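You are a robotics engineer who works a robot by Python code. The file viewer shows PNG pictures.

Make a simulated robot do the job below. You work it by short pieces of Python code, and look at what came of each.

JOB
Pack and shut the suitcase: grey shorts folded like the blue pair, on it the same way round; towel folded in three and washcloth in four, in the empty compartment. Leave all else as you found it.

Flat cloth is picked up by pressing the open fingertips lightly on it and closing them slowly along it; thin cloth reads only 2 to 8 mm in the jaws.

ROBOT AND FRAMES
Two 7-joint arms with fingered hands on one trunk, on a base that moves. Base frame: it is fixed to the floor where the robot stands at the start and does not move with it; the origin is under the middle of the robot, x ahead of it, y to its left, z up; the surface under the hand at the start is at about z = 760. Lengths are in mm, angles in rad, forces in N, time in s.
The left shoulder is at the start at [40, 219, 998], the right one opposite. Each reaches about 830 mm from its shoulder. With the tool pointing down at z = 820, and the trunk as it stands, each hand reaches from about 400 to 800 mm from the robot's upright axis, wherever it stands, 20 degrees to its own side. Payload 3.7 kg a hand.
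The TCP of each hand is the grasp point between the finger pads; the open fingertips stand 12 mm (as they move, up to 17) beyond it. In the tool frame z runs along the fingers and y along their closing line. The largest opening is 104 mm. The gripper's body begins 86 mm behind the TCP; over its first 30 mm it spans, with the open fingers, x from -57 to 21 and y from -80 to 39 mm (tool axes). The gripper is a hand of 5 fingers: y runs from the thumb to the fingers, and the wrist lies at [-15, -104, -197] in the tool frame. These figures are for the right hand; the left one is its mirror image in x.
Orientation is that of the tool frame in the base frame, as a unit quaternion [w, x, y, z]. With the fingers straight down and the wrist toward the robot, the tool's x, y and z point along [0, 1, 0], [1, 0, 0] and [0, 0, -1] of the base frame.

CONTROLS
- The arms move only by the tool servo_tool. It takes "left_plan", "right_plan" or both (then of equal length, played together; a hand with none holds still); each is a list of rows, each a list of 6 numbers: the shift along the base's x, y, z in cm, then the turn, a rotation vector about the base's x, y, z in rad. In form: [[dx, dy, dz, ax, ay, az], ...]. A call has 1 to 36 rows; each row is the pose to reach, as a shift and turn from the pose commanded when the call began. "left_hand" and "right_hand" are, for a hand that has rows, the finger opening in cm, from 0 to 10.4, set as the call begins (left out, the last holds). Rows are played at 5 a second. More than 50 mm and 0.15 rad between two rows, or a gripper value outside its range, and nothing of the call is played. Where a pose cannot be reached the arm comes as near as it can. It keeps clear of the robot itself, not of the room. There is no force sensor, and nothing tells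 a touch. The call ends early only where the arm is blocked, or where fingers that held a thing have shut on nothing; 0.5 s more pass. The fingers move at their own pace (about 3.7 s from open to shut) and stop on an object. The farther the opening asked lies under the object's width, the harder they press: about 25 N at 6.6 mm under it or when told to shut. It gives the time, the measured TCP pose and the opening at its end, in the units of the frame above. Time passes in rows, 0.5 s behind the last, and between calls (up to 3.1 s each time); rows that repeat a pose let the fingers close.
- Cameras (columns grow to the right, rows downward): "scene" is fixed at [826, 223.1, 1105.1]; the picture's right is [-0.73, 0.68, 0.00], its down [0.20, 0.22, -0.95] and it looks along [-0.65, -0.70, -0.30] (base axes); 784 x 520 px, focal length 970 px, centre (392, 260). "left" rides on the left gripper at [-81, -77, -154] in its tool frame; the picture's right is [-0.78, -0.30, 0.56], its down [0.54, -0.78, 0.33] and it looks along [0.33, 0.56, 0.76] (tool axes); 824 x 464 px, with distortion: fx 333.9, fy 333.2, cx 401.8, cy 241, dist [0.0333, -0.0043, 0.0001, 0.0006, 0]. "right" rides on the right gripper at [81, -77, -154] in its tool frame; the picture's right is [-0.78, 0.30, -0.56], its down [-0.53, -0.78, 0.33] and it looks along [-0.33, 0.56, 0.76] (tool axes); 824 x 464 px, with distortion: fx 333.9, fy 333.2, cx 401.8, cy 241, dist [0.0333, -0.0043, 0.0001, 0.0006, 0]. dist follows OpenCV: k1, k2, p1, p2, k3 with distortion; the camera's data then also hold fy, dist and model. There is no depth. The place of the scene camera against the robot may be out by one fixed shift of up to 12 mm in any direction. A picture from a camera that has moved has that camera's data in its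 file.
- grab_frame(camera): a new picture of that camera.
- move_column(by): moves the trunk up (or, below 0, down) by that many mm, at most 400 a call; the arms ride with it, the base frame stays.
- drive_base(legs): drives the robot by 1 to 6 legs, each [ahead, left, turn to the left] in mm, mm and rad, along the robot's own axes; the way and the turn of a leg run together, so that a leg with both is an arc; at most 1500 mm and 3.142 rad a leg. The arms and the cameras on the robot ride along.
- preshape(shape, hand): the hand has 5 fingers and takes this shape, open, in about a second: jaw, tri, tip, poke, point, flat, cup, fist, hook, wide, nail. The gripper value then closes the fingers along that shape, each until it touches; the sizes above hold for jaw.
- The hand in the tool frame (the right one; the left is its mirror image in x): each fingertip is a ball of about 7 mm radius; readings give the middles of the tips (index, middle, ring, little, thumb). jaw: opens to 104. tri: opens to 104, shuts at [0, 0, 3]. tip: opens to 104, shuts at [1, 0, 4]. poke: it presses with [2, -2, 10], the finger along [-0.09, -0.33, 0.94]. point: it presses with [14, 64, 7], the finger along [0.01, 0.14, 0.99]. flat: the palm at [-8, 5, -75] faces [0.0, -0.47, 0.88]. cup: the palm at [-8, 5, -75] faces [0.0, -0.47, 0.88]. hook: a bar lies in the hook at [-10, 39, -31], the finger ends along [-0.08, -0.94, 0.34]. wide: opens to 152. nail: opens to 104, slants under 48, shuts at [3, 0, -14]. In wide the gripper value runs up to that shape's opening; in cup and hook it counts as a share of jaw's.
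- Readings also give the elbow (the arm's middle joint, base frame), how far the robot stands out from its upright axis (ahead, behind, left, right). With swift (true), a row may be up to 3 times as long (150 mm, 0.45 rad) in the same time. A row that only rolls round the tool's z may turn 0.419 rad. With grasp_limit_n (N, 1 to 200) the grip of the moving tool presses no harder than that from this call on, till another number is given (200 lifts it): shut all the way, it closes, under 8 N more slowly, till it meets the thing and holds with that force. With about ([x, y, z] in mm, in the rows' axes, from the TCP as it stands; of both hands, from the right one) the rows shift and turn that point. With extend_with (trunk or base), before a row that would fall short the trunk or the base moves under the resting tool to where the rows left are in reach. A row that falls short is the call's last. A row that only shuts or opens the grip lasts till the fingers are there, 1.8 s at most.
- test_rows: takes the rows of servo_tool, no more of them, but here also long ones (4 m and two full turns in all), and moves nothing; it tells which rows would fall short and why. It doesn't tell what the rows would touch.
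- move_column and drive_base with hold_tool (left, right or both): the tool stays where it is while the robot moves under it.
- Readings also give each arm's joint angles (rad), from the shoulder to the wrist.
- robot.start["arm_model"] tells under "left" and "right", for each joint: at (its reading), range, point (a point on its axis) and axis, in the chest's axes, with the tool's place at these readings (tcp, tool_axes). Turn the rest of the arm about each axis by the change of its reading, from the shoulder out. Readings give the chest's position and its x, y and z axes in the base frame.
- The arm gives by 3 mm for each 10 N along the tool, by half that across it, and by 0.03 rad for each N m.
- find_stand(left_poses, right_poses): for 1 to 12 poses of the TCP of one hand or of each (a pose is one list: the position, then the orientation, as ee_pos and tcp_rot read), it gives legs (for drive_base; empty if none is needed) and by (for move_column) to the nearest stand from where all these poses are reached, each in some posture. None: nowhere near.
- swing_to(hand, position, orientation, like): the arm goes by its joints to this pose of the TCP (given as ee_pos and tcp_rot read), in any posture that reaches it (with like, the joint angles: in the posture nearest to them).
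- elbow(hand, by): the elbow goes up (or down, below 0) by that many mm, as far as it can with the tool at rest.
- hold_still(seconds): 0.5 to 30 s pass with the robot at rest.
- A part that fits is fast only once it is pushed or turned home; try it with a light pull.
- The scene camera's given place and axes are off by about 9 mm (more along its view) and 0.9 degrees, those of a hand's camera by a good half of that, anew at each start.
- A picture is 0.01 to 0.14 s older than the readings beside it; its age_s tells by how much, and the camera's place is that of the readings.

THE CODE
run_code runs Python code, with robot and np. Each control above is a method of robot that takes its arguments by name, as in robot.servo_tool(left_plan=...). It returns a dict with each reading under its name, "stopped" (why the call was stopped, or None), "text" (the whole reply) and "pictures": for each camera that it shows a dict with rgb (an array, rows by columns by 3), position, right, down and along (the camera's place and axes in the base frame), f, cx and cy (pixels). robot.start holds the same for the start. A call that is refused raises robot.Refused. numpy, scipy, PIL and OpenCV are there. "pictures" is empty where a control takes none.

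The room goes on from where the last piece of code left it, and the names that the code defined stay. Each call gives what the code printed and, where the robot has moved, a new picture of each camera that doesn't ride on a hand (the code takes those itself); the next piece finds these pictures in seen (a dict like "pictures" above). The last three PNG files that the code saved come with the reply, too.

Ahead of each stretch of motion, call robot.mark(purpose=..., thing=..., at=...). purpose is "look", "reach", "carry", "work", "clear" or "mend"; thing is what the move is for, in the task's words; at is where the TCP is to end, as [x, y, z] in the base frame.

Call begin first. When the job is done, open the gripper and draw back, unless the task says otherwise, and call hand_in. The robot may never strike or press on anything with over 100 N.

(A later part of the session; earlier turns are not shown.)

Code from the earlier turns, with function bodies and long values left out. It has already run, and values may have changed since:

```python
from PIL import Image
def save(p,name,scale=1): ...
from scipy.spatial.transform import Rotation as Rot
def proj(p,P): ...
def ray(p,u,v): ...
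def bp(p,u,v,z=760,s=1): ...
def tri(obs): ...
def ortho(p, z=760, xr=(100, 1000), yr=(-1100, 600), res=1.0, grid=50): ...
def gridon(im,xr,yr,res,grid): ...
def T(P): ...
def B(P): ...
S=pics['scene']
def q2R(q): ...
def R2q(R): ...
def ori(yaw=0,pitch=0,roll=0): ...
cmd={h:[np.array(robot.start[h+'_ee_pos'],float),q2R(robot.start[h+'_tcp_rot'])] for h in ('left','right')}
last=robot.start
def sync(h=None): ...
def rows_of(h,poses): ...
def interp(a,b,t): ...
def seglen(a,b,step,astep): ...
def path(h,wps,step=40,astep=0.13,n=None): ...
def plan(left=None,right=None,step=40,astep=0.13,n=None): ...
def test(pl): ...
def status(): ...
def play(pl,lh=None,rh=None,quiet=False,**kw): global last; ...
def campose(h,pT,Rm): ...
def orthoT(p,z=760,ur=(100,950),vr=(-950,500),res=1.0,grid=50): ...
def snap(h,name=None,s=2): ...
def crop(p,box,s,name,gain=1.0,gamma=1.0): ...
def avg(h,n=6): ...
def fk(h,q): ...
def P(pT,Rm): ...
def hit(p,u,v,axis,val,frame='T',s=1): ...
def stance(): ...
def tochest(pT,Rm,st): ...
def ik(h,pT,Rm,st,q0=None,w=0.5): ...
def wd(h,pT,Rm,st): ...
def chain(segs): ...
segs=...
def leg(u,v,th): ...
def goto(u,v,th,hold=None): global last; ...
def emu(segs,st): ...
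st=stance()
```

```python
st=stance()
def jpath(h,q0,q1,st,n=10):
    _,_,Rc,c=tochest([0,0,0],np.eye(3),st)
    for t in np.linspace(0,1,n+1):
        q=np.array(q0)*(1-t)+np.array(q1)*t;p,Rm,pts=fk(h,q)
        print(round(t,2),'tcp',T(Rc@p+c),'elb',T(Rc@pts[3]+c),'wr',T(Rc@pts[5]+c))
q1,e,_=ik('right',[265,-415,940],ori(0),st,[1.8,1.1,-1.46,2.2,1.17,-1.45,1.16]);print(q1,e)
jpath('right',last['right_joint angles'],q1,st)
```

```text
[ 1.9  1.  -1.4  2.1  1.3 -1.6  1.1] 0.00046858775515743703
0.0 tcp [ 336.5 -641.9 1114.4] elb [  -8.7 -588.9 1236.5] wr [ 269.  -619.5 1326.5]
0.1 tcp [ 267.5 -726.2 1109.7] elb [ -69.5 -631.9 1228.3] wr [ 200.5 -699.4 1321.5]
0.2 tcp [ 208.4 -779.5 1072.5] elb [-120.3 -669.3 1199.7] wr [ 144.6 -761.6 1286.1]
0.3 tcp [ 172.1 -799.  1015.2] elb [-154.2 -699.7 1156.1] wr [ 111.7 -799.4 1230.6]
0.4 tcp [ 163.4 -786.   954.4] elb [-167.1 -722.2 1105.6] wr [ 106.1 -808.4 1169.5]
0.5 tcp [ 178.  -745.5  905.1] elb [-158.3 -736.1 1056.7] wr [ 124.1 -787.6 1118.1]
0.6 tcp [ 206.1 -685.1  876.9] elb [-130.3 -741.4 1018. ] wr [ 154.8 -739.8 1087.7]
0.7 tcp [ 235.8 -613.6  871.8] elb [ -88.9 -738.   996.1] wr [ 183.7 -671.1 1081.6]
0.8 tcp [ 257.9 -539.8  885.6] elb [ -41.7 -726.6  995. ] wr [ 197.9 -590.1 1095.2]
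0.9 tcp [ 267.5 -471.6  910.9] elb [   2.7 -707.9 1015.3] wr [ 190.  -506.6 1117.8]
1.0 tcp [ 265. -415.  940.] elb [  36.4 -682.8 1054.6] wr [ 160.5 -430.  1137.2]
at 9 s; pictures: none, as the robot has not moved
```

```python
pl=plan(left=[([385,15,890],ori(0))],right=[([290,-470,1060],ori(-10,-4))]);test(pl)
play(pl,lh=45,rh=45)
st=stance()
q1,e,_=ik('right',[265,-410,960],ori(0),st,[1.8,1.1,-1.46,2.2,1.17,-1.45,1.16]);print(q1,e)
jpath('right',last['right_joint angles'],q1,st)
print(last['left_fingertips'],last['right_fingertips'])
```

```text
every row is in reach
left fingertips at the last pose, as now bent (base frame): [[427.0, -114.0, 888.0], [432.0, -98.0, 887.0], [438.0, -82.0, 890.0], [439.0, -67.0, 909.0], [316.0, -76.0, 888.0]]
right fingertips at the last pose, as now bent (base frame): [[201.0, -552.0, 1053.0], [195.0, -567.0, 1052.0], [188.0, -583.0, 1056.0], [180.0, -596.0, 1075.0], [94.0, -506.0, 1062.0]]
left T [384.3  15.7 890.7] err [-0.7  0.7  0.7] ang 0.004 w 44.4 q [1.93, 0.78, -1.79, 1.66, 1.33, -1.16, 0.91] elb [  64.4  230.8 1078.1]
right T [ 289.4 -470.4 1060.2] err [-0.6 -0.4  0.2] ang 0.003 w 44.9 q [-0.32, 2.38, 0.73, 1.71, 1.94, -1.29, 0.85] elb [ -43.8 -630.9 1219.1]
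t 12.3 stopped None base [-236.4, -148.8, -0.248] chest [-234.5, -147.1, 996.7]
[ 1.9  1.  -1.4  2.1  1.4 -1.6  1.1] 0.000608409166866143
0.0 tcp [ 287.6 -469.5 1062.5] elb [ -44.5 -630.7 1219.8] wr [ 195.4 -468.2 1266.4]
0.1 tcp [ 263.4 -552.8 1070.4] elb [ -95.2 -665.  1200.3] wr [ 162.3 -542.4 1269.7]
0.2 tcp [ 236.4 -612.6 1056.6] elb [-133.2 -693.9 1165.7] wr [ 131.8 -604.1 1254.2]
0.3 tcp [ 217.5 -644.8 1026.8] elb [-154.1 -716.4 1121.8] wr [ 112.2 -647.5 1224.2]
0.4 tcp [ 212.  -649.1  991.2] elb [-155.8 -731.8 1075.6] wr [ 107.8 -668.9 1188.2]
0.5 tcp [ 219.1 -628.9  959.8] elb [-139.2 -739.8 1034.7] wr [ 118.  -666.9 1155.7]
0.6 tcp [ 233.5 -590.1  939.3] elb [-107.7 -740.3 1005.5] wr [ 137.3 -642.8 1134.3]
0.7 tcp [ 248.5 -540.7  931.7] elb [ -67.  -733.5  992.7] wr [ 157.5 -600.5 1127.1]
0.8 tcp [ 259.3 -489.3  935. ] elb [ -23.8 -720.2  998.8] wr [ 170.6 -545.6 1132.5]
0.9 tcp [ 264.3 -443.7  945.4] elb [  14.7 -700.9 1023.4] wr [ 171.8 -484.8 1144.9]
1.0 tcp [ 265. -410.  960.] elb [  41.9 -676.7 1063.7] wr [ 160.5 -425.  1157.2]
[[-6.0, 29.9, 3.6], [11.3, 30.0, 3.5], [27.2, 31.0, -0.7], [42.2, 32.4, -12.3], [0.3, -30.3, 3.1]] [[5.6, 29.5, 4.4], [-11.1, 29.7, 4.7], [-26.6, 30.4, 0.1], [-43.1, 32.1, -11.5], [-0.1, -29.8, 2.9]]
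at 12 s; pictures: scene
```

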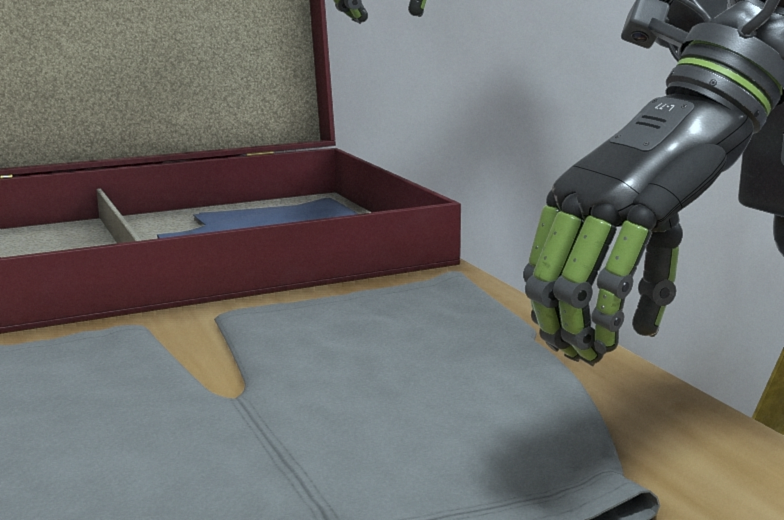

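```python
R2=snap('right')
def swing(h,pT,Rm,like=None):
    global last
    kw={'like':list(map(float,like))} if like is not None else {}
    last=robot.swing_to(hand=h,position=B(pT).tolist(),orientation=list(map(float,R2q(Rm))),**kw)
    sync(h);status()
swing('right',[265,-410,950],ori(0),q1)
L3=snap('left');R3=snap('right')
def O(p,name,z=763,ur=(100,950),vr=(-600,400),res=0.8,grid=50): Image.fromarray(orthoT(p,z,ur,vr,res,grid)).save(name)
O(R2,'a.png',vr=(-800,100));O(R3,'b.png',ur=(150,650),vr=(-600,-100),res=0.5);O(L3,'c.png',ur=(250,850),vr=(-300,200),res=0.5)
```

```text
left T [384.   15.5 891.1] err [-1.   0.5  1.1] ang 0.004 w 44.4 q [1.94, 0.78, -1.8, 1.66, 1.34, -1.16, 0.92] elb [  63.6  230.6 1081. ]
right T [ 264.6 -410.1  950.6] err [0. 0. 0.] ang 0.000 w 44.9 q [1.85, 1.02, -1.34, 2.12, 1.36, -1.61, 1.1] elb [  44.6 -677.5 1052.9]
t 17.0 stopped None base [-236.4, -148.8, -0.248] chest [-234.6, -147.1, 997.5]
at 17 s; pictures: scene, a.png, b.png, c.png
```

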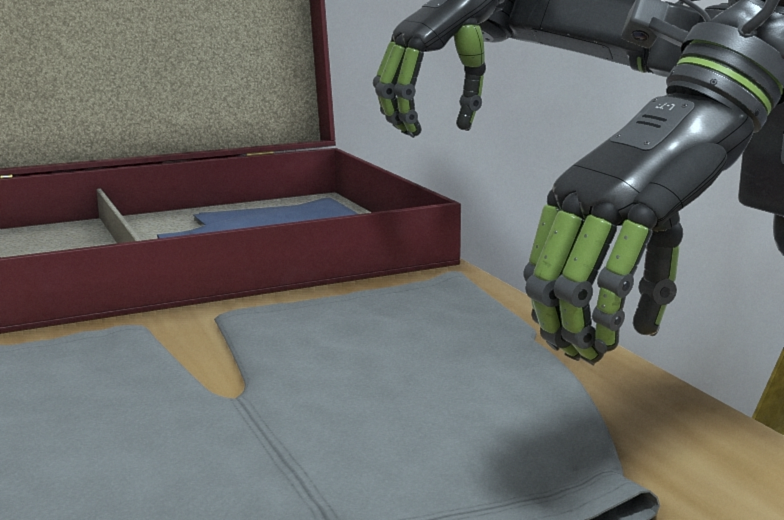

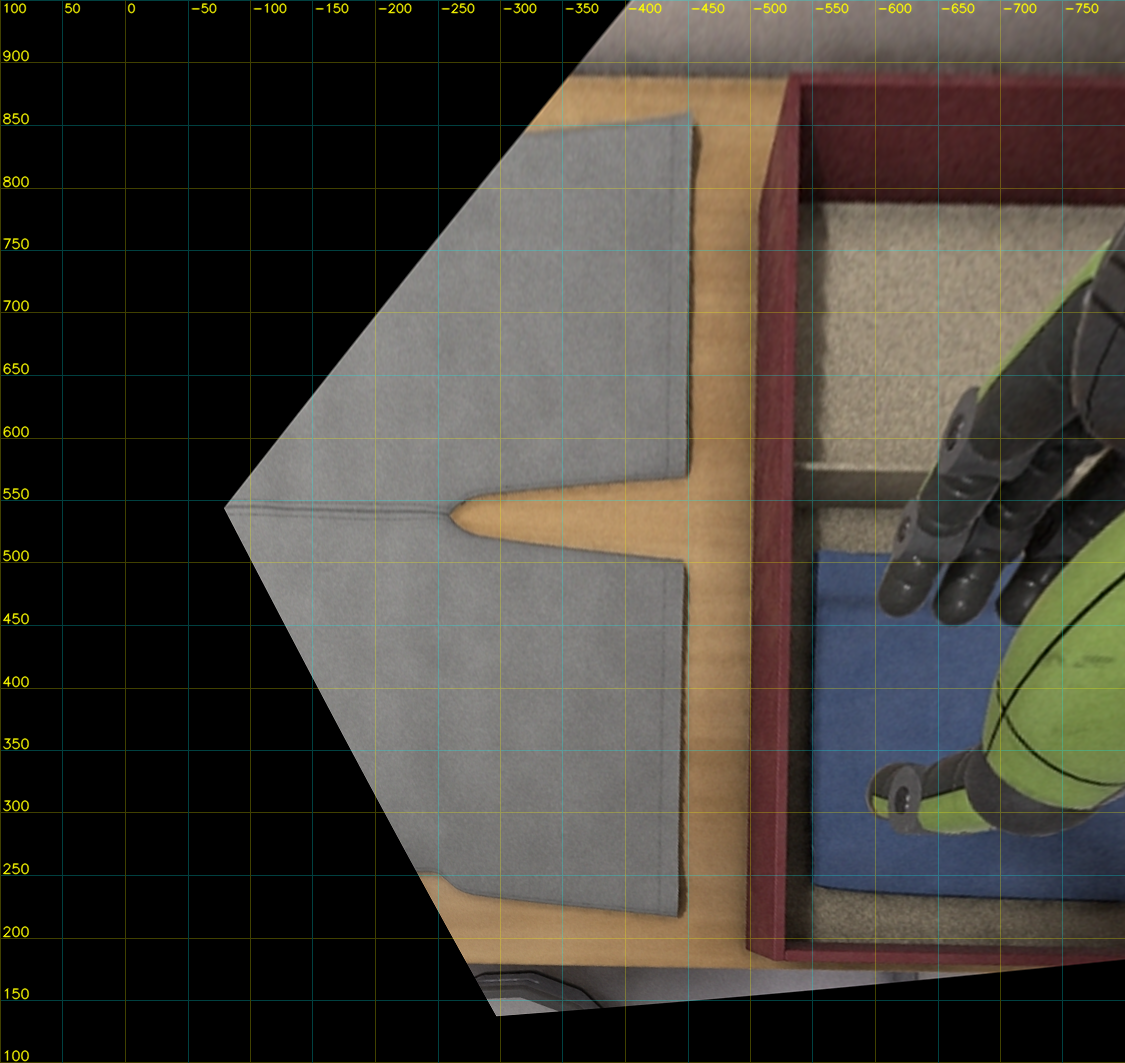

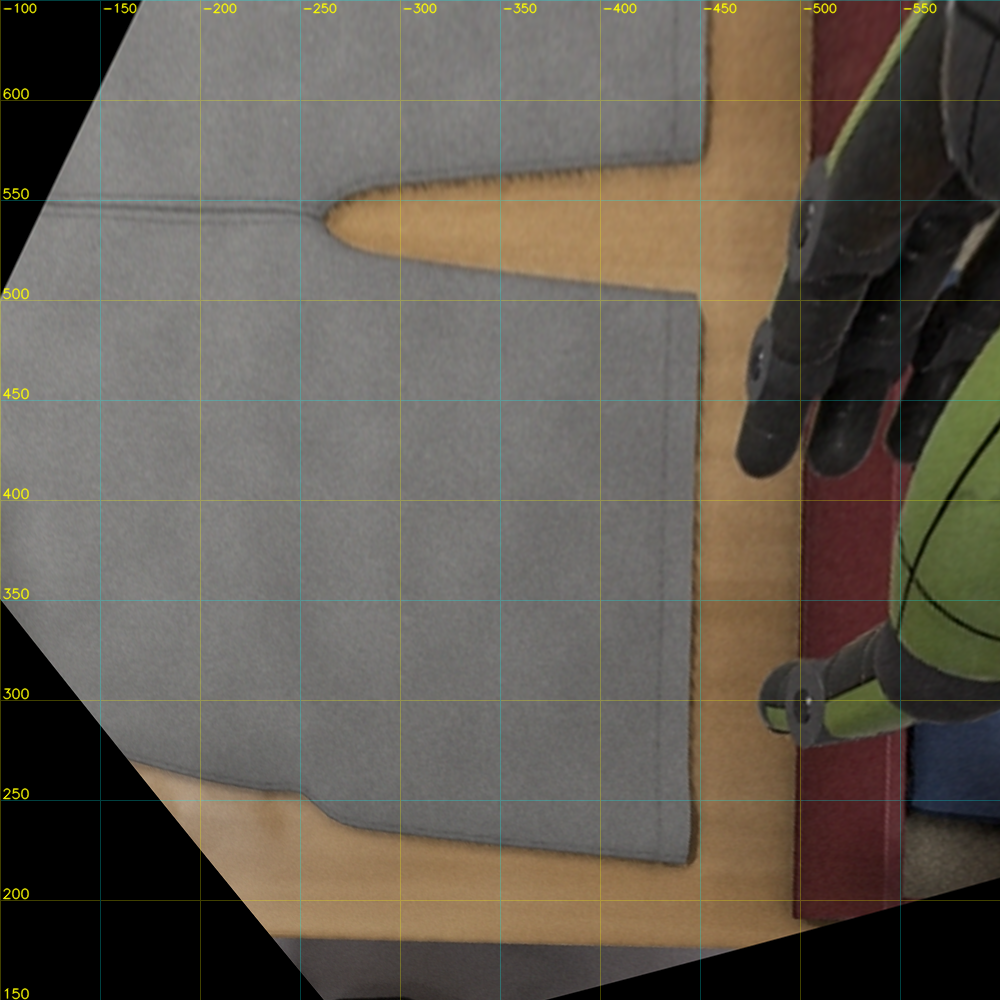

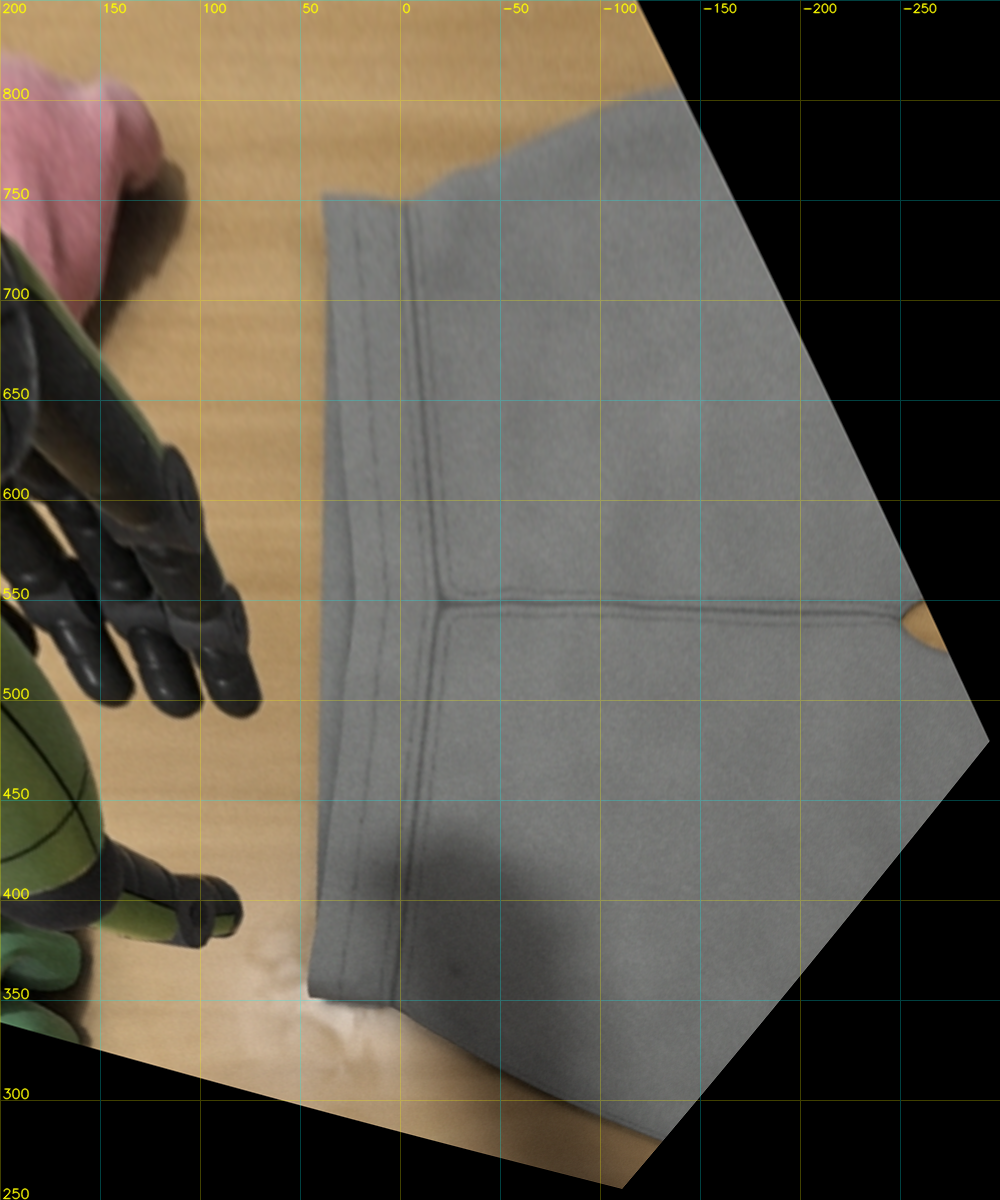

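```python
pl=plan(left=[([383,18,800],ori(0))],right=[([256,-420,800],ori(0))],step=35)
for h,p in(('left',[383,18]),('right',[256,-420])):
    pl[h]+=[(B(p+[z]),ori(0)) for z in(787,778,773)]
play(pl)
print(last['left_fingertips'],last['right_fingertips'])
Lp=snap('left');Rp=snap('right')
def pair(a,b,name,box=(280,130,560,464),s=3):
    ims=[np.array(Image.fromarray(p['rgb']).crop(box).resize((int((box[2]-box[0])*s),int((box[3]-box[1])*s)),Image.BICUBIC)) for p in(a,b)]
    Image.fromarray(np.hstack(ims)).save(name)
pair(Lp,Rp,'a.png')
```

```text
left T [381.6  18.4 773.7] err [-1.4  0.4  0.7] ang 0.004 w 44.4 q [1.72, 0.8, -1.86, 1.71, 1.09, -0.99, 1.07] elb [  72.4  236.3 1027.8]
right T [ 256.8 -419.9  775.7] err [0.8 0.1 2.7] ang 0.009 w 44.9 q [1.47, 1.13, -1.56, 2.29, 0.87, -1.32, 1.28] elb [  21.4 -697.5  982.8]
t 19.0 stopped None base [-236.4, -148.8, -0.248] chest [-235.5, -146.9, 997.3]
[[-6.0, 29.9, 3.6], [11.3, 30.0, 3.5], [27.2, 31.0, -0.7], [42.2, 32.4, -12.3], [0.3, -30.3, 3.1]] [[5.5, 29.5, 4.1], [-10.5, 28.3, 2.9], [-26.6, 30.4, 0.1], [-43.1, 32.1, -11.5], [-0.1, -29.8, 2.9]]
at 19 s; pictures: scene, a.png
```

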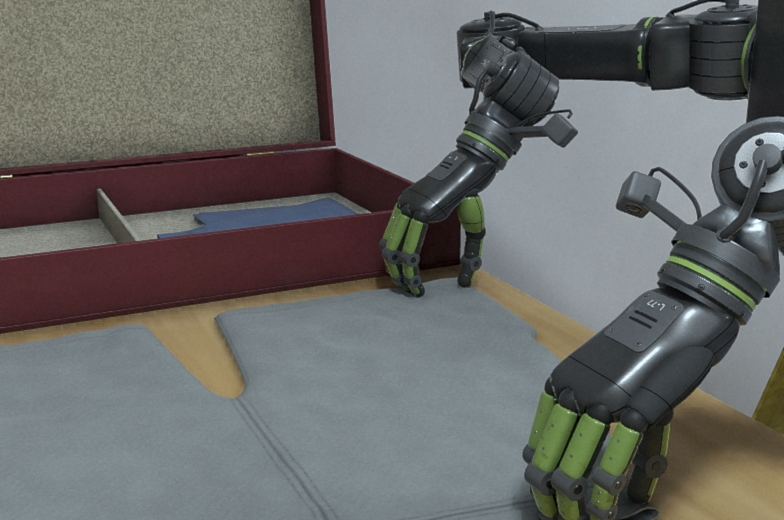

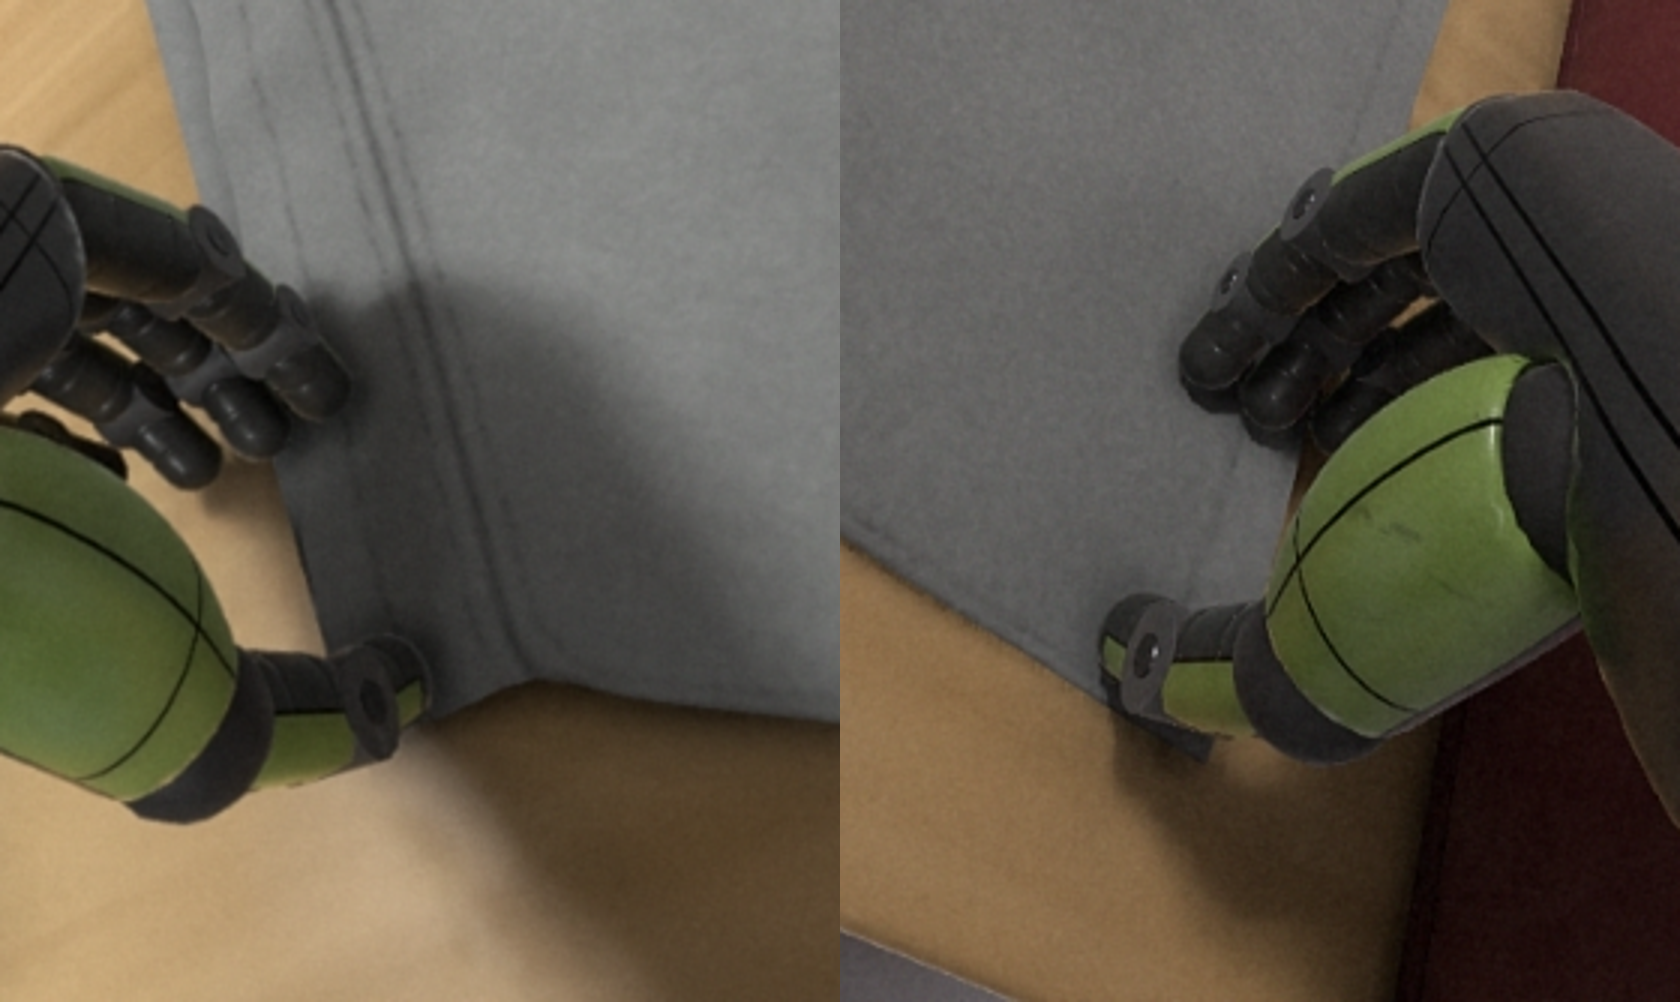

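```python
pl={'left':[(B([383,18,769]),ori(0,1))],'right':[(B([256,-420,771.5]),ori(0,2))]}
play(pl)
print(last['left_fingertips'],last['right_fingertips'])
def tips(h):
    return T(np.array(last[h+'_ee_pos'])+np.array(last[h+'_fingertips'])@q2R(last[h+'_tcp_rot']).T)
print(tips('left'),tips('right'))
```

```text
left T [381.6  18.6 771.5] err [-1.4  0.6  2.5] ang 0.003 w 44.4 q [1.71, 0.81, -1.87, 1.72, 1.05, -0.98, 1.09] elb [  70.9  238.1 1025.1]
right T [ 256.1 -419.6  776.1] err [0.1 0.4 4.6] ang 0.004 w 44.1 q [1.46, 1.14, -1.56, 2.31, 0.83, -1.32, 1.3] elb [  19.7 -698.9  982.1]
t 19.7 stopped None base [-236.4, -148.8, -0.248] chest [-235.8, -146.7, 997.2]
[[-6.0, 29.1, 3.9], [11.4, 29.1, 3.7], [27.2, 31.0, -0.7], [42.2, 32.4, -12.3], [0.3, -30.3, 3.1]] [[6.9, 30.3, 5.1], [-11.3, 30.4, 3.3], [-26.6, 30.4, 0.1], [-43.1, 32.1, -11.5], [-0.1, -29.8, 2.9]]
[[410.8  12.5 768. ]
 [410.8  29.9 768.3]
 [412.7  45.7 772.7]
 [413.9  60.7 784.3]
 [351.4  18.9 767.9]] [[ 286.6 -412.7  772.1]
 [ 286.6 -430.9  774. ]
 [ 286.5 -446.2  777.2]
 [ 287.8 -462.7  788.9]
 [ 226.4 -419.7  772.1]]
at 20 s; pictures: scene
```

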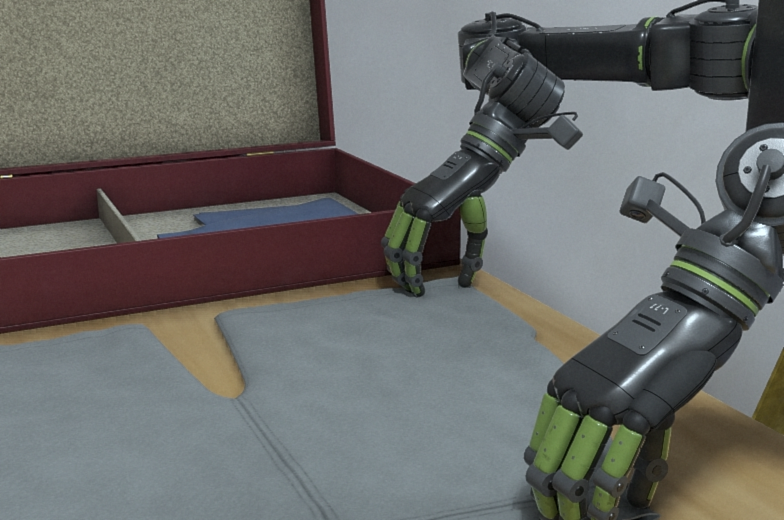

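```python
robot.mark(purpose='work',thing='grey shorts: fold the near leg over the far leg',at=B([780,-425,790]).tolist())
n=10
pl={'left':[(B([383+14*min(1,(i+1)/8),18,768.5]),ori(0,1)) for i in range(n)],
    'right':[(B([256+14*min(1,(i+1)/8),-420,772.5]),ori(0,2)) for i in range(n)]}
play(pl,lh=0,rh=0)
print(tips('left'),tips('right'))
Lp=snap('left');Rp=snap('right');pair(Lp,Rp,'a.png')
```

```text
left T [395.4  17.4 773. ] err [-1.6 -0.6  4.5] ang 0.004 w 0.0 q [1.72, 0.78, -1.88, 1.66, 1.08, -0.95, 1.06] elb [  78.   230.7 1028. ]
right T [ 270.3 -419.2  775.8] err [0.3 0.8 3.3] ang 0.005 w 0.0 q [1.46, 1.12, -1.55, 2.25, 0.83, -1.29, 1.27] elb [  25.9 -695.2  980.9]
t 22.2 stopped None base [-236.4, -148.8, -0.248] chest [-235.9, -146.8, 997.5]
[[403.7  12.5 768.6]
 [401.3  27.5 768.2]
 [395.5  45.2 772.1]
 [395.1  60.8 785.2]
 [385.1  16.2 769.3]] [[ 270.1 -413.3  772.2]
 [ 271.7 -429.1  773.4]
 [ 270.6 -446.6  776.5]
 [ 272.6 -462.2  788.5]
 [ 256.5 -420.3  773.1]]
at 22 s; pictures: scene, a.png
```

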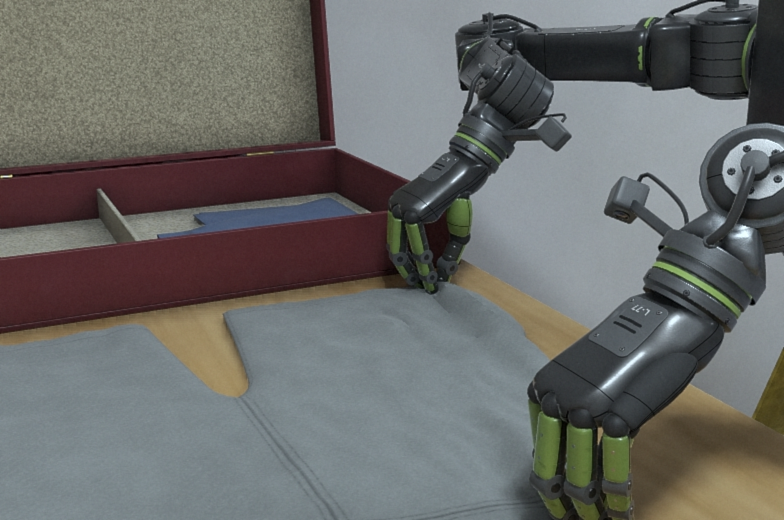

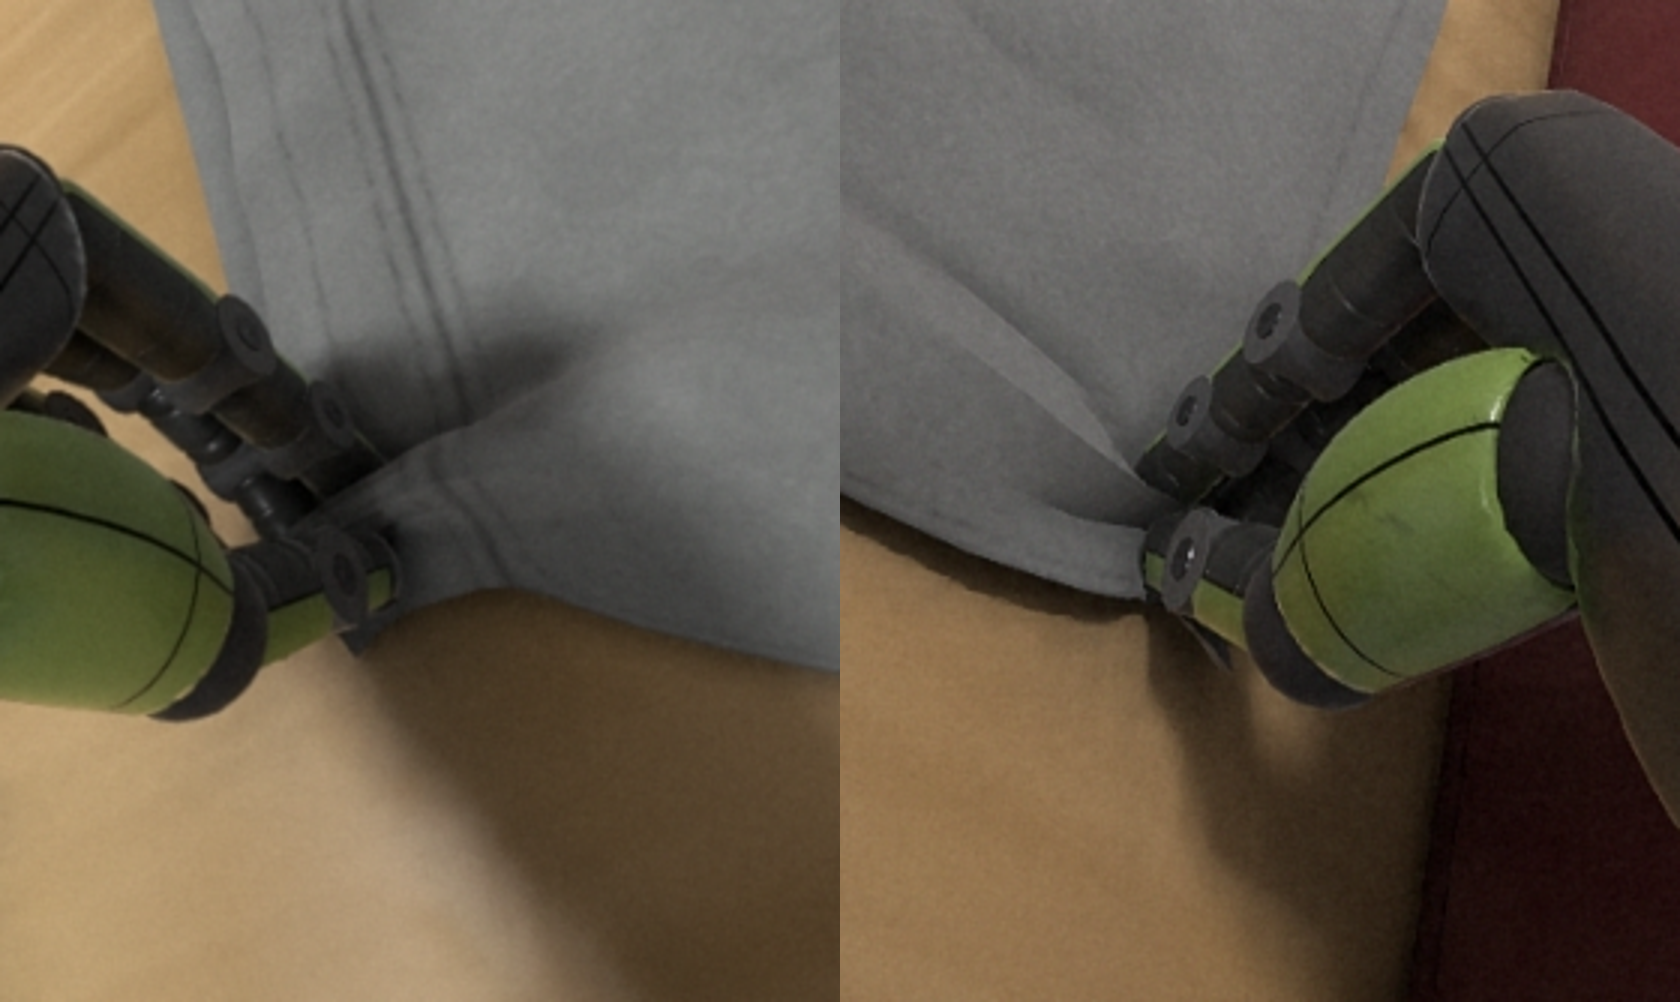

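```python
def arc(c,a,hgt,v,z0,angs,pitch=lambda t:0):
    return [([c-a*np.cos(np.radians(t)),v,z0+hgt*np.sin(np.radians(t))],ori(0,pitch(t))) for t in angs]
pl=plan(left=[([402,18,795],ori(0,1))]+arc(548,137,110,18,775,[30,45,60,75]),right=[([276,-420,800],ori(0,2))]+arc(537,250,200,-420,778,[20,35,50,65,75]),step=25)
test(pl);play(pl)
Lp=snap('left','a.png');Rp=snap('right','b.png')
```

```text
every row is in reach
left fingertips at the last pose, as now bent (base frame): [[502.0, -133.0, 877.0], [505.0, -117.0, 877.0], [504.0, -99.0, 881.0], [509.0, -84.0, 894.0], [486.0, -123.0, 878.0]]
right fingertips at the last pose, as now bent (base frame): [[339.0, -528.0, 968.0], [334.0, -547.0, 968.0], [330.0, -560.0, 971.0], [328.0, -576.0, 984.0], [324.0, -533.0, 969.0]]
left T [511.5  18.  882.2] err [-1.1  0.   0.9] ang 0.002 w 0.0 q [1.78, 0.44, -1.71, 0.93, 1.45, -1.06, 0.51] elb [ 132.   141.2 1056. ]
right T [ 472.9 -419.9  971. ] err [ 0.6  0.1 -0.2] ang 0.007 w 0.0 q [1.81, 0.6, -1.39, 1.16, 1.26, -1.39, 0.58] elb [ 130.6 -578.6 1065. ]
t 25.3 stopped None base [-236.4, -148.8, -0.248] chest [-233.7, -147.6, 996.8]
at 26 s; pictures: scene, a.png, b.png
```

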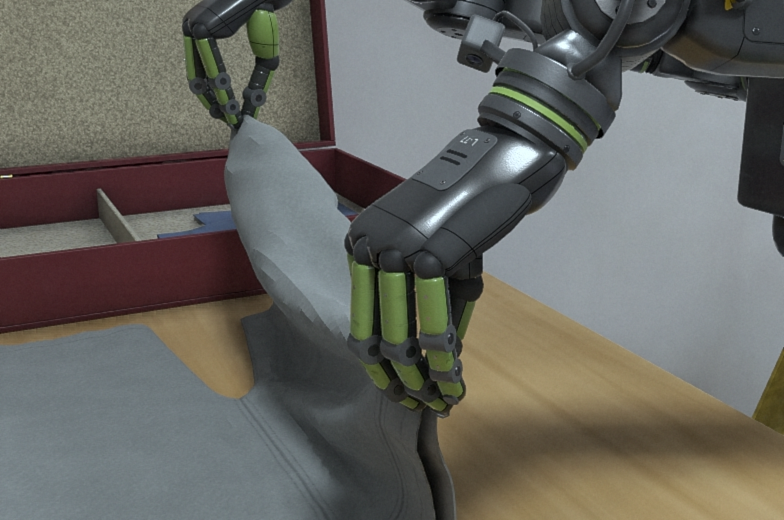

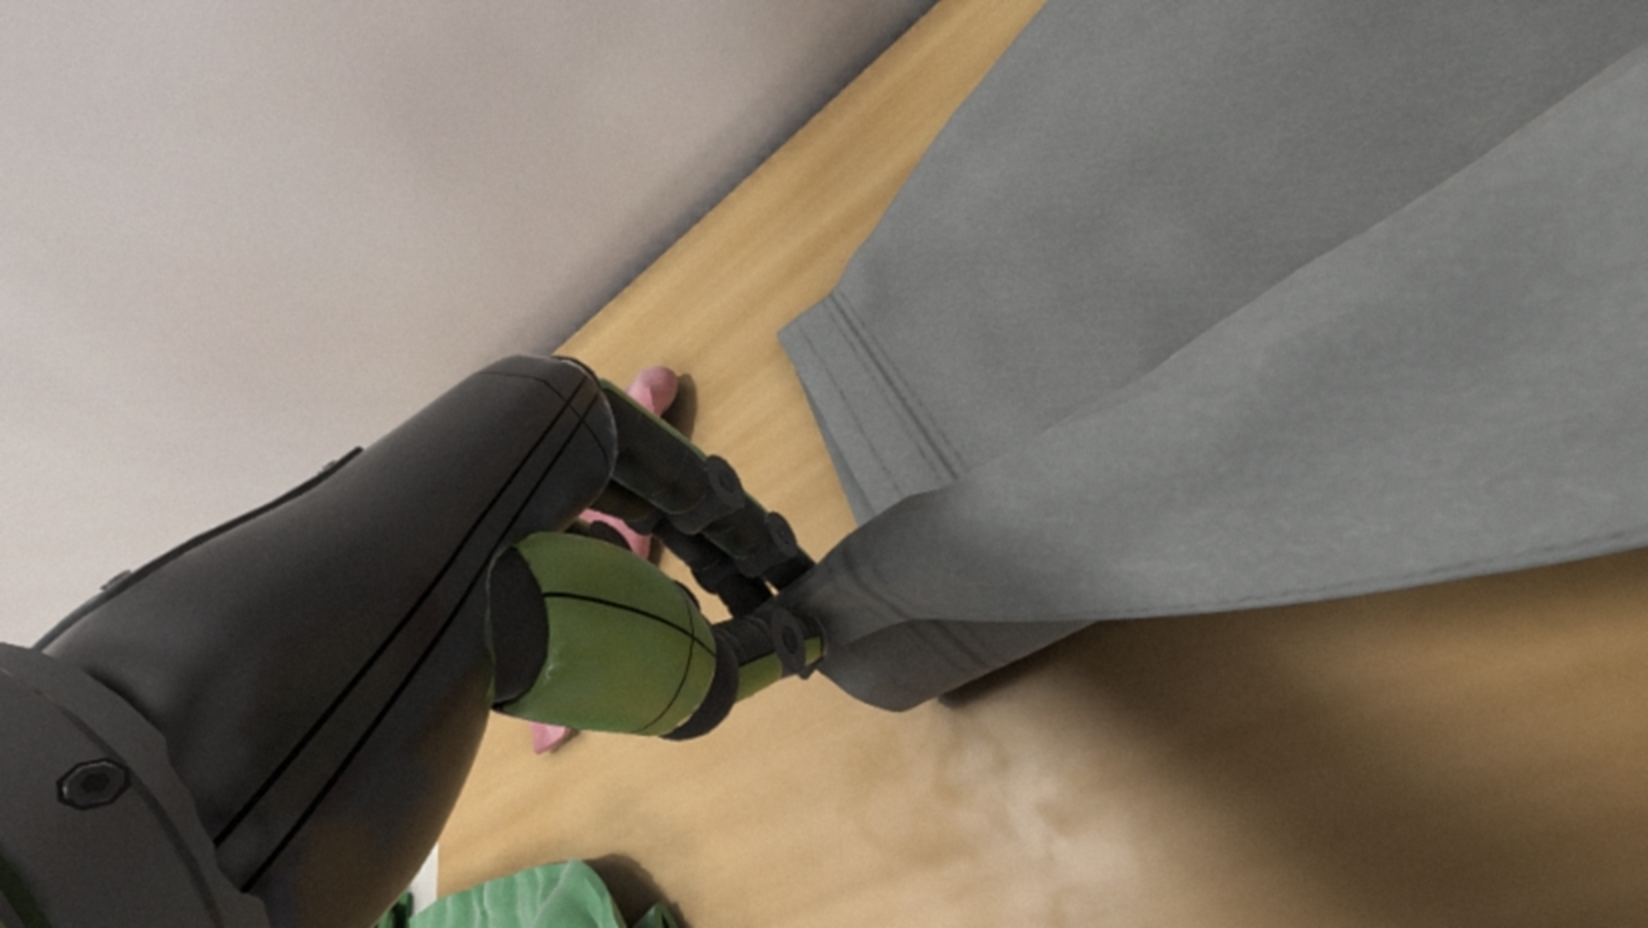

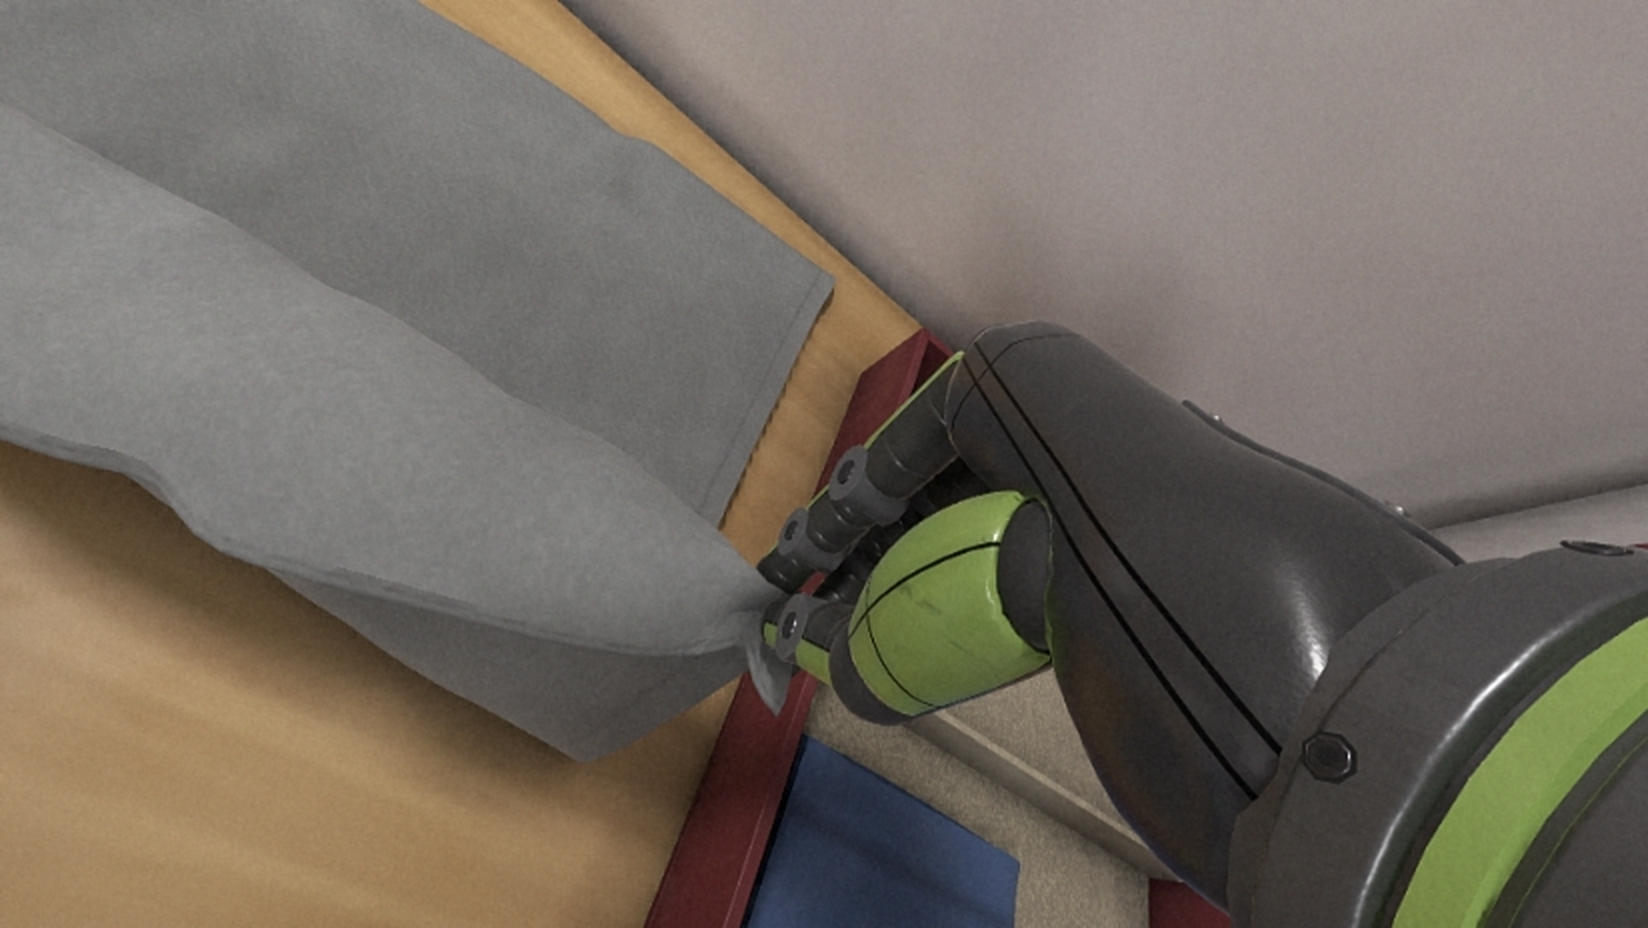

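```python
goto(-15,-240,12,hold='both')
Lp=snap('left');Rp=snap('right')
O(Lp,'a.png',ur=(400,950),vr=(-400,150),res=0.6);O(Rp,'b.png',ur=(400,950),vr=(-600,-100),res=0.6)
```

```text
stance [ -21.5 -238.9   12.2  996.6] hands moved {'left': array([-4.9, -0.3,  1.3]), 'right': array([-3.4, -1.1, -0.9])} None
left T [507.6  17.7 882.6] err [0. 0. 0.] ang 0.000 w 0.0 q [1.9, 0.69, -1.76, 1.67, 1.35, -1.11, 0.87] elb [ 174.4  217.9 1077.1]
right T [ 468.9 -421.1  970.3] err [0. 0. 0.] ang 0.000 w 0.0 q [1.9, 1.12, -1.33, 2.08, 1.36, -1.71, 1.1] elb [ 264.7 -685.3 1052. ]
t 30.8 stopped None base [-86.9, -223.6, -0.068] chest [-83.5, -224.7, 996.6]
at 31 s; pictures: scene, a.png, b.png
```

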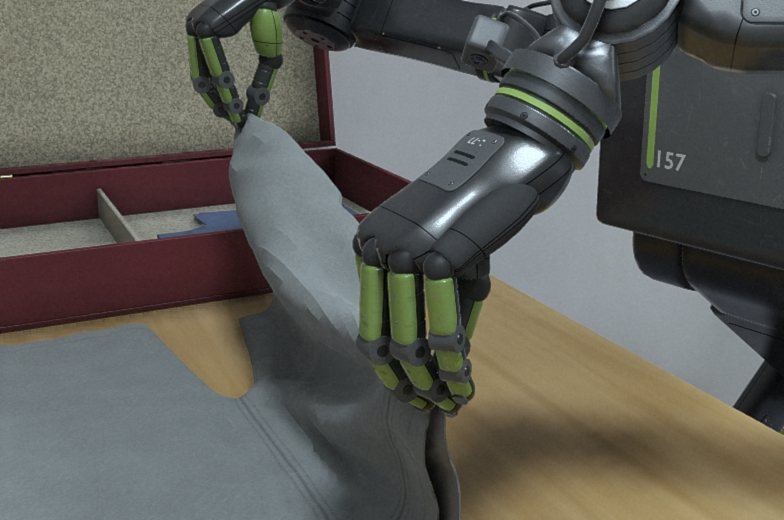

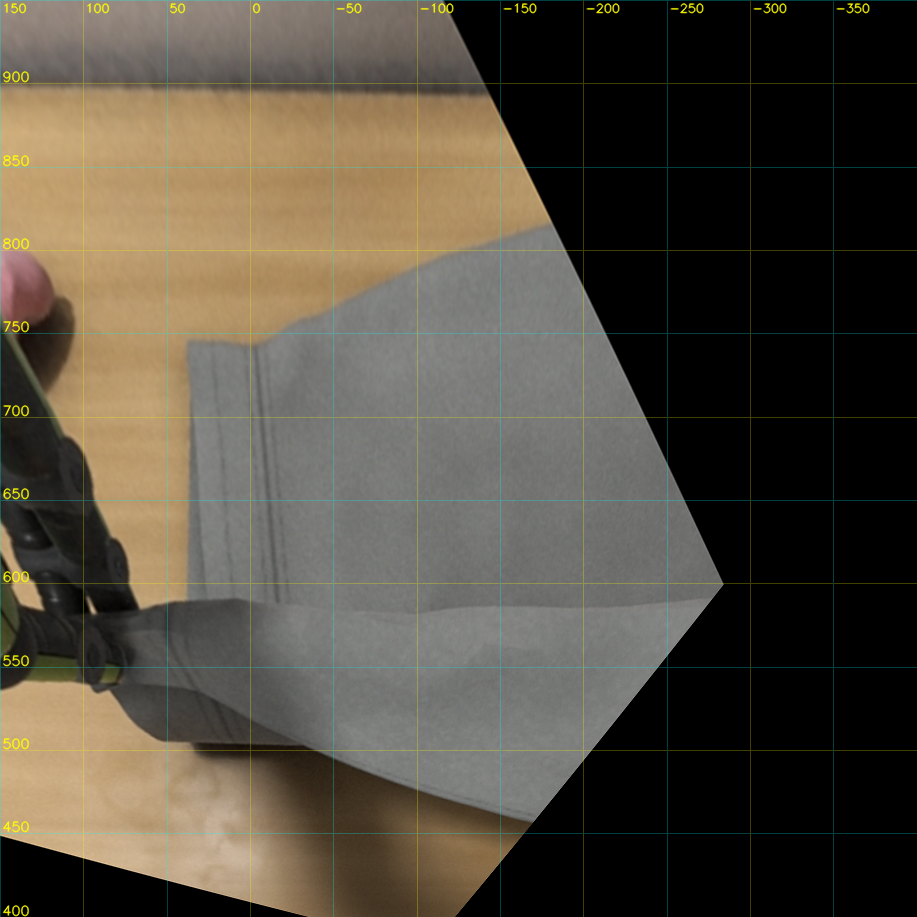

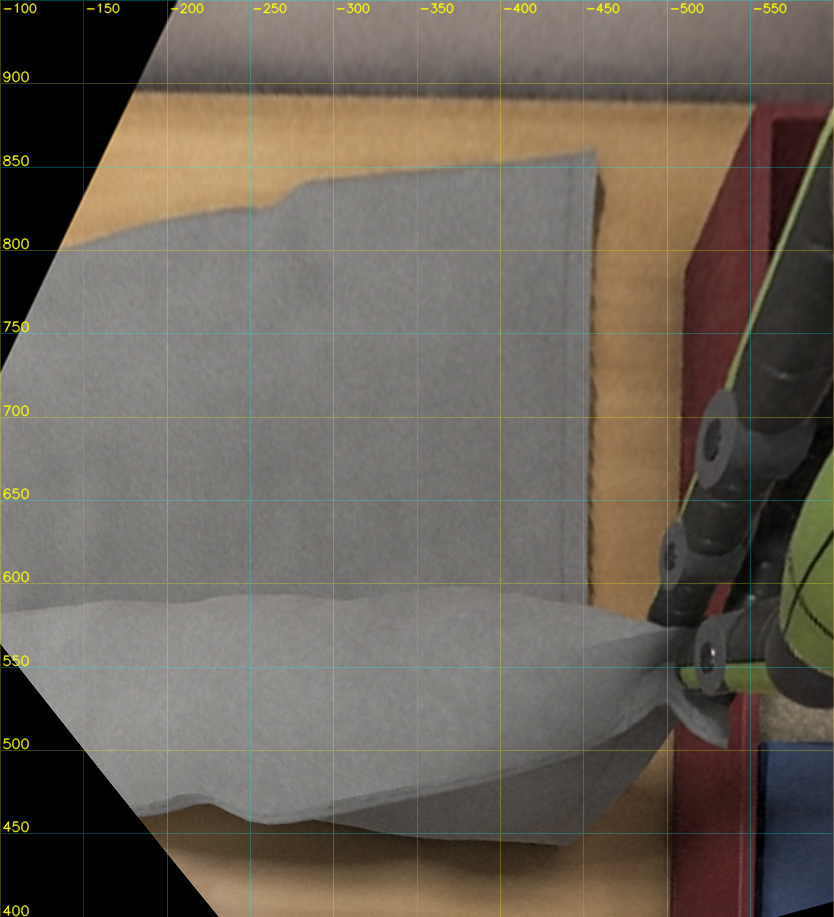

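```python
S2=avg('scene',3)
crop(S2,(560,60,784,460),3,'a.png',gain=2.0,gamma=0.8)
def bodyray(p,u,v,base,cz):
    x,y,a=base;Rz=Rot.from_euler('z',a).as_matrix()
    return Rz.T@(np.array(p['position'])-[x,y,cz]),Rz.T@ray(p,u,v)
obs=[bodyray(S,756,290,(-0.5,1,0.006),997),bodyray(S,739,205,(-236.4,-148.8,-0.248),997),bodyray(S,597,220,(-86.9,-223.6,-0.068),997)]
A=sum(np.eye(3)-np.outer(d,d) for o,d in obs);b=sum((np.eye(3)-np.outer(d,d))@o for o,d in obs)
X=np.linalg.solve(A,b);print('chest corner (body)',X,[np.linalg.norm(np.cross(X-o,d)) for o,d in obs])
for nm,(u,v) in dict(waist=(635,270),link=(712,308),leg=(735,405)).items():
    o,d=bodyray(S,u,v,(-86.9,-223.6,-0.068),0)
    print(nm,[o+d*(y-o[1])/d[1] for y in(-100,-70,-40)])
```

```text
chest corner (body) [  71.3 -139.9 -163.1] [np.float64(1.4890390317160564), np.float64(1.7139119181776945), np.float64(1.985790146830521)]
waist [array([  54.9, -100. ,  783.9]), array([ 95.7, -70. , 799.8]), array([136.4, -40. , 815.6])]
link [array([-100.9, -100. ,  704.5]), array([-52.5, -70. , 724.3]), array([ -4., -40., 744.])]
leg [array([-177.5, -100. ,  553.8]), array([-125.3,  -70. ,  581.1]), array([-73. , -40. , 608.3])]
at 31 s; pictures: a.png
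```

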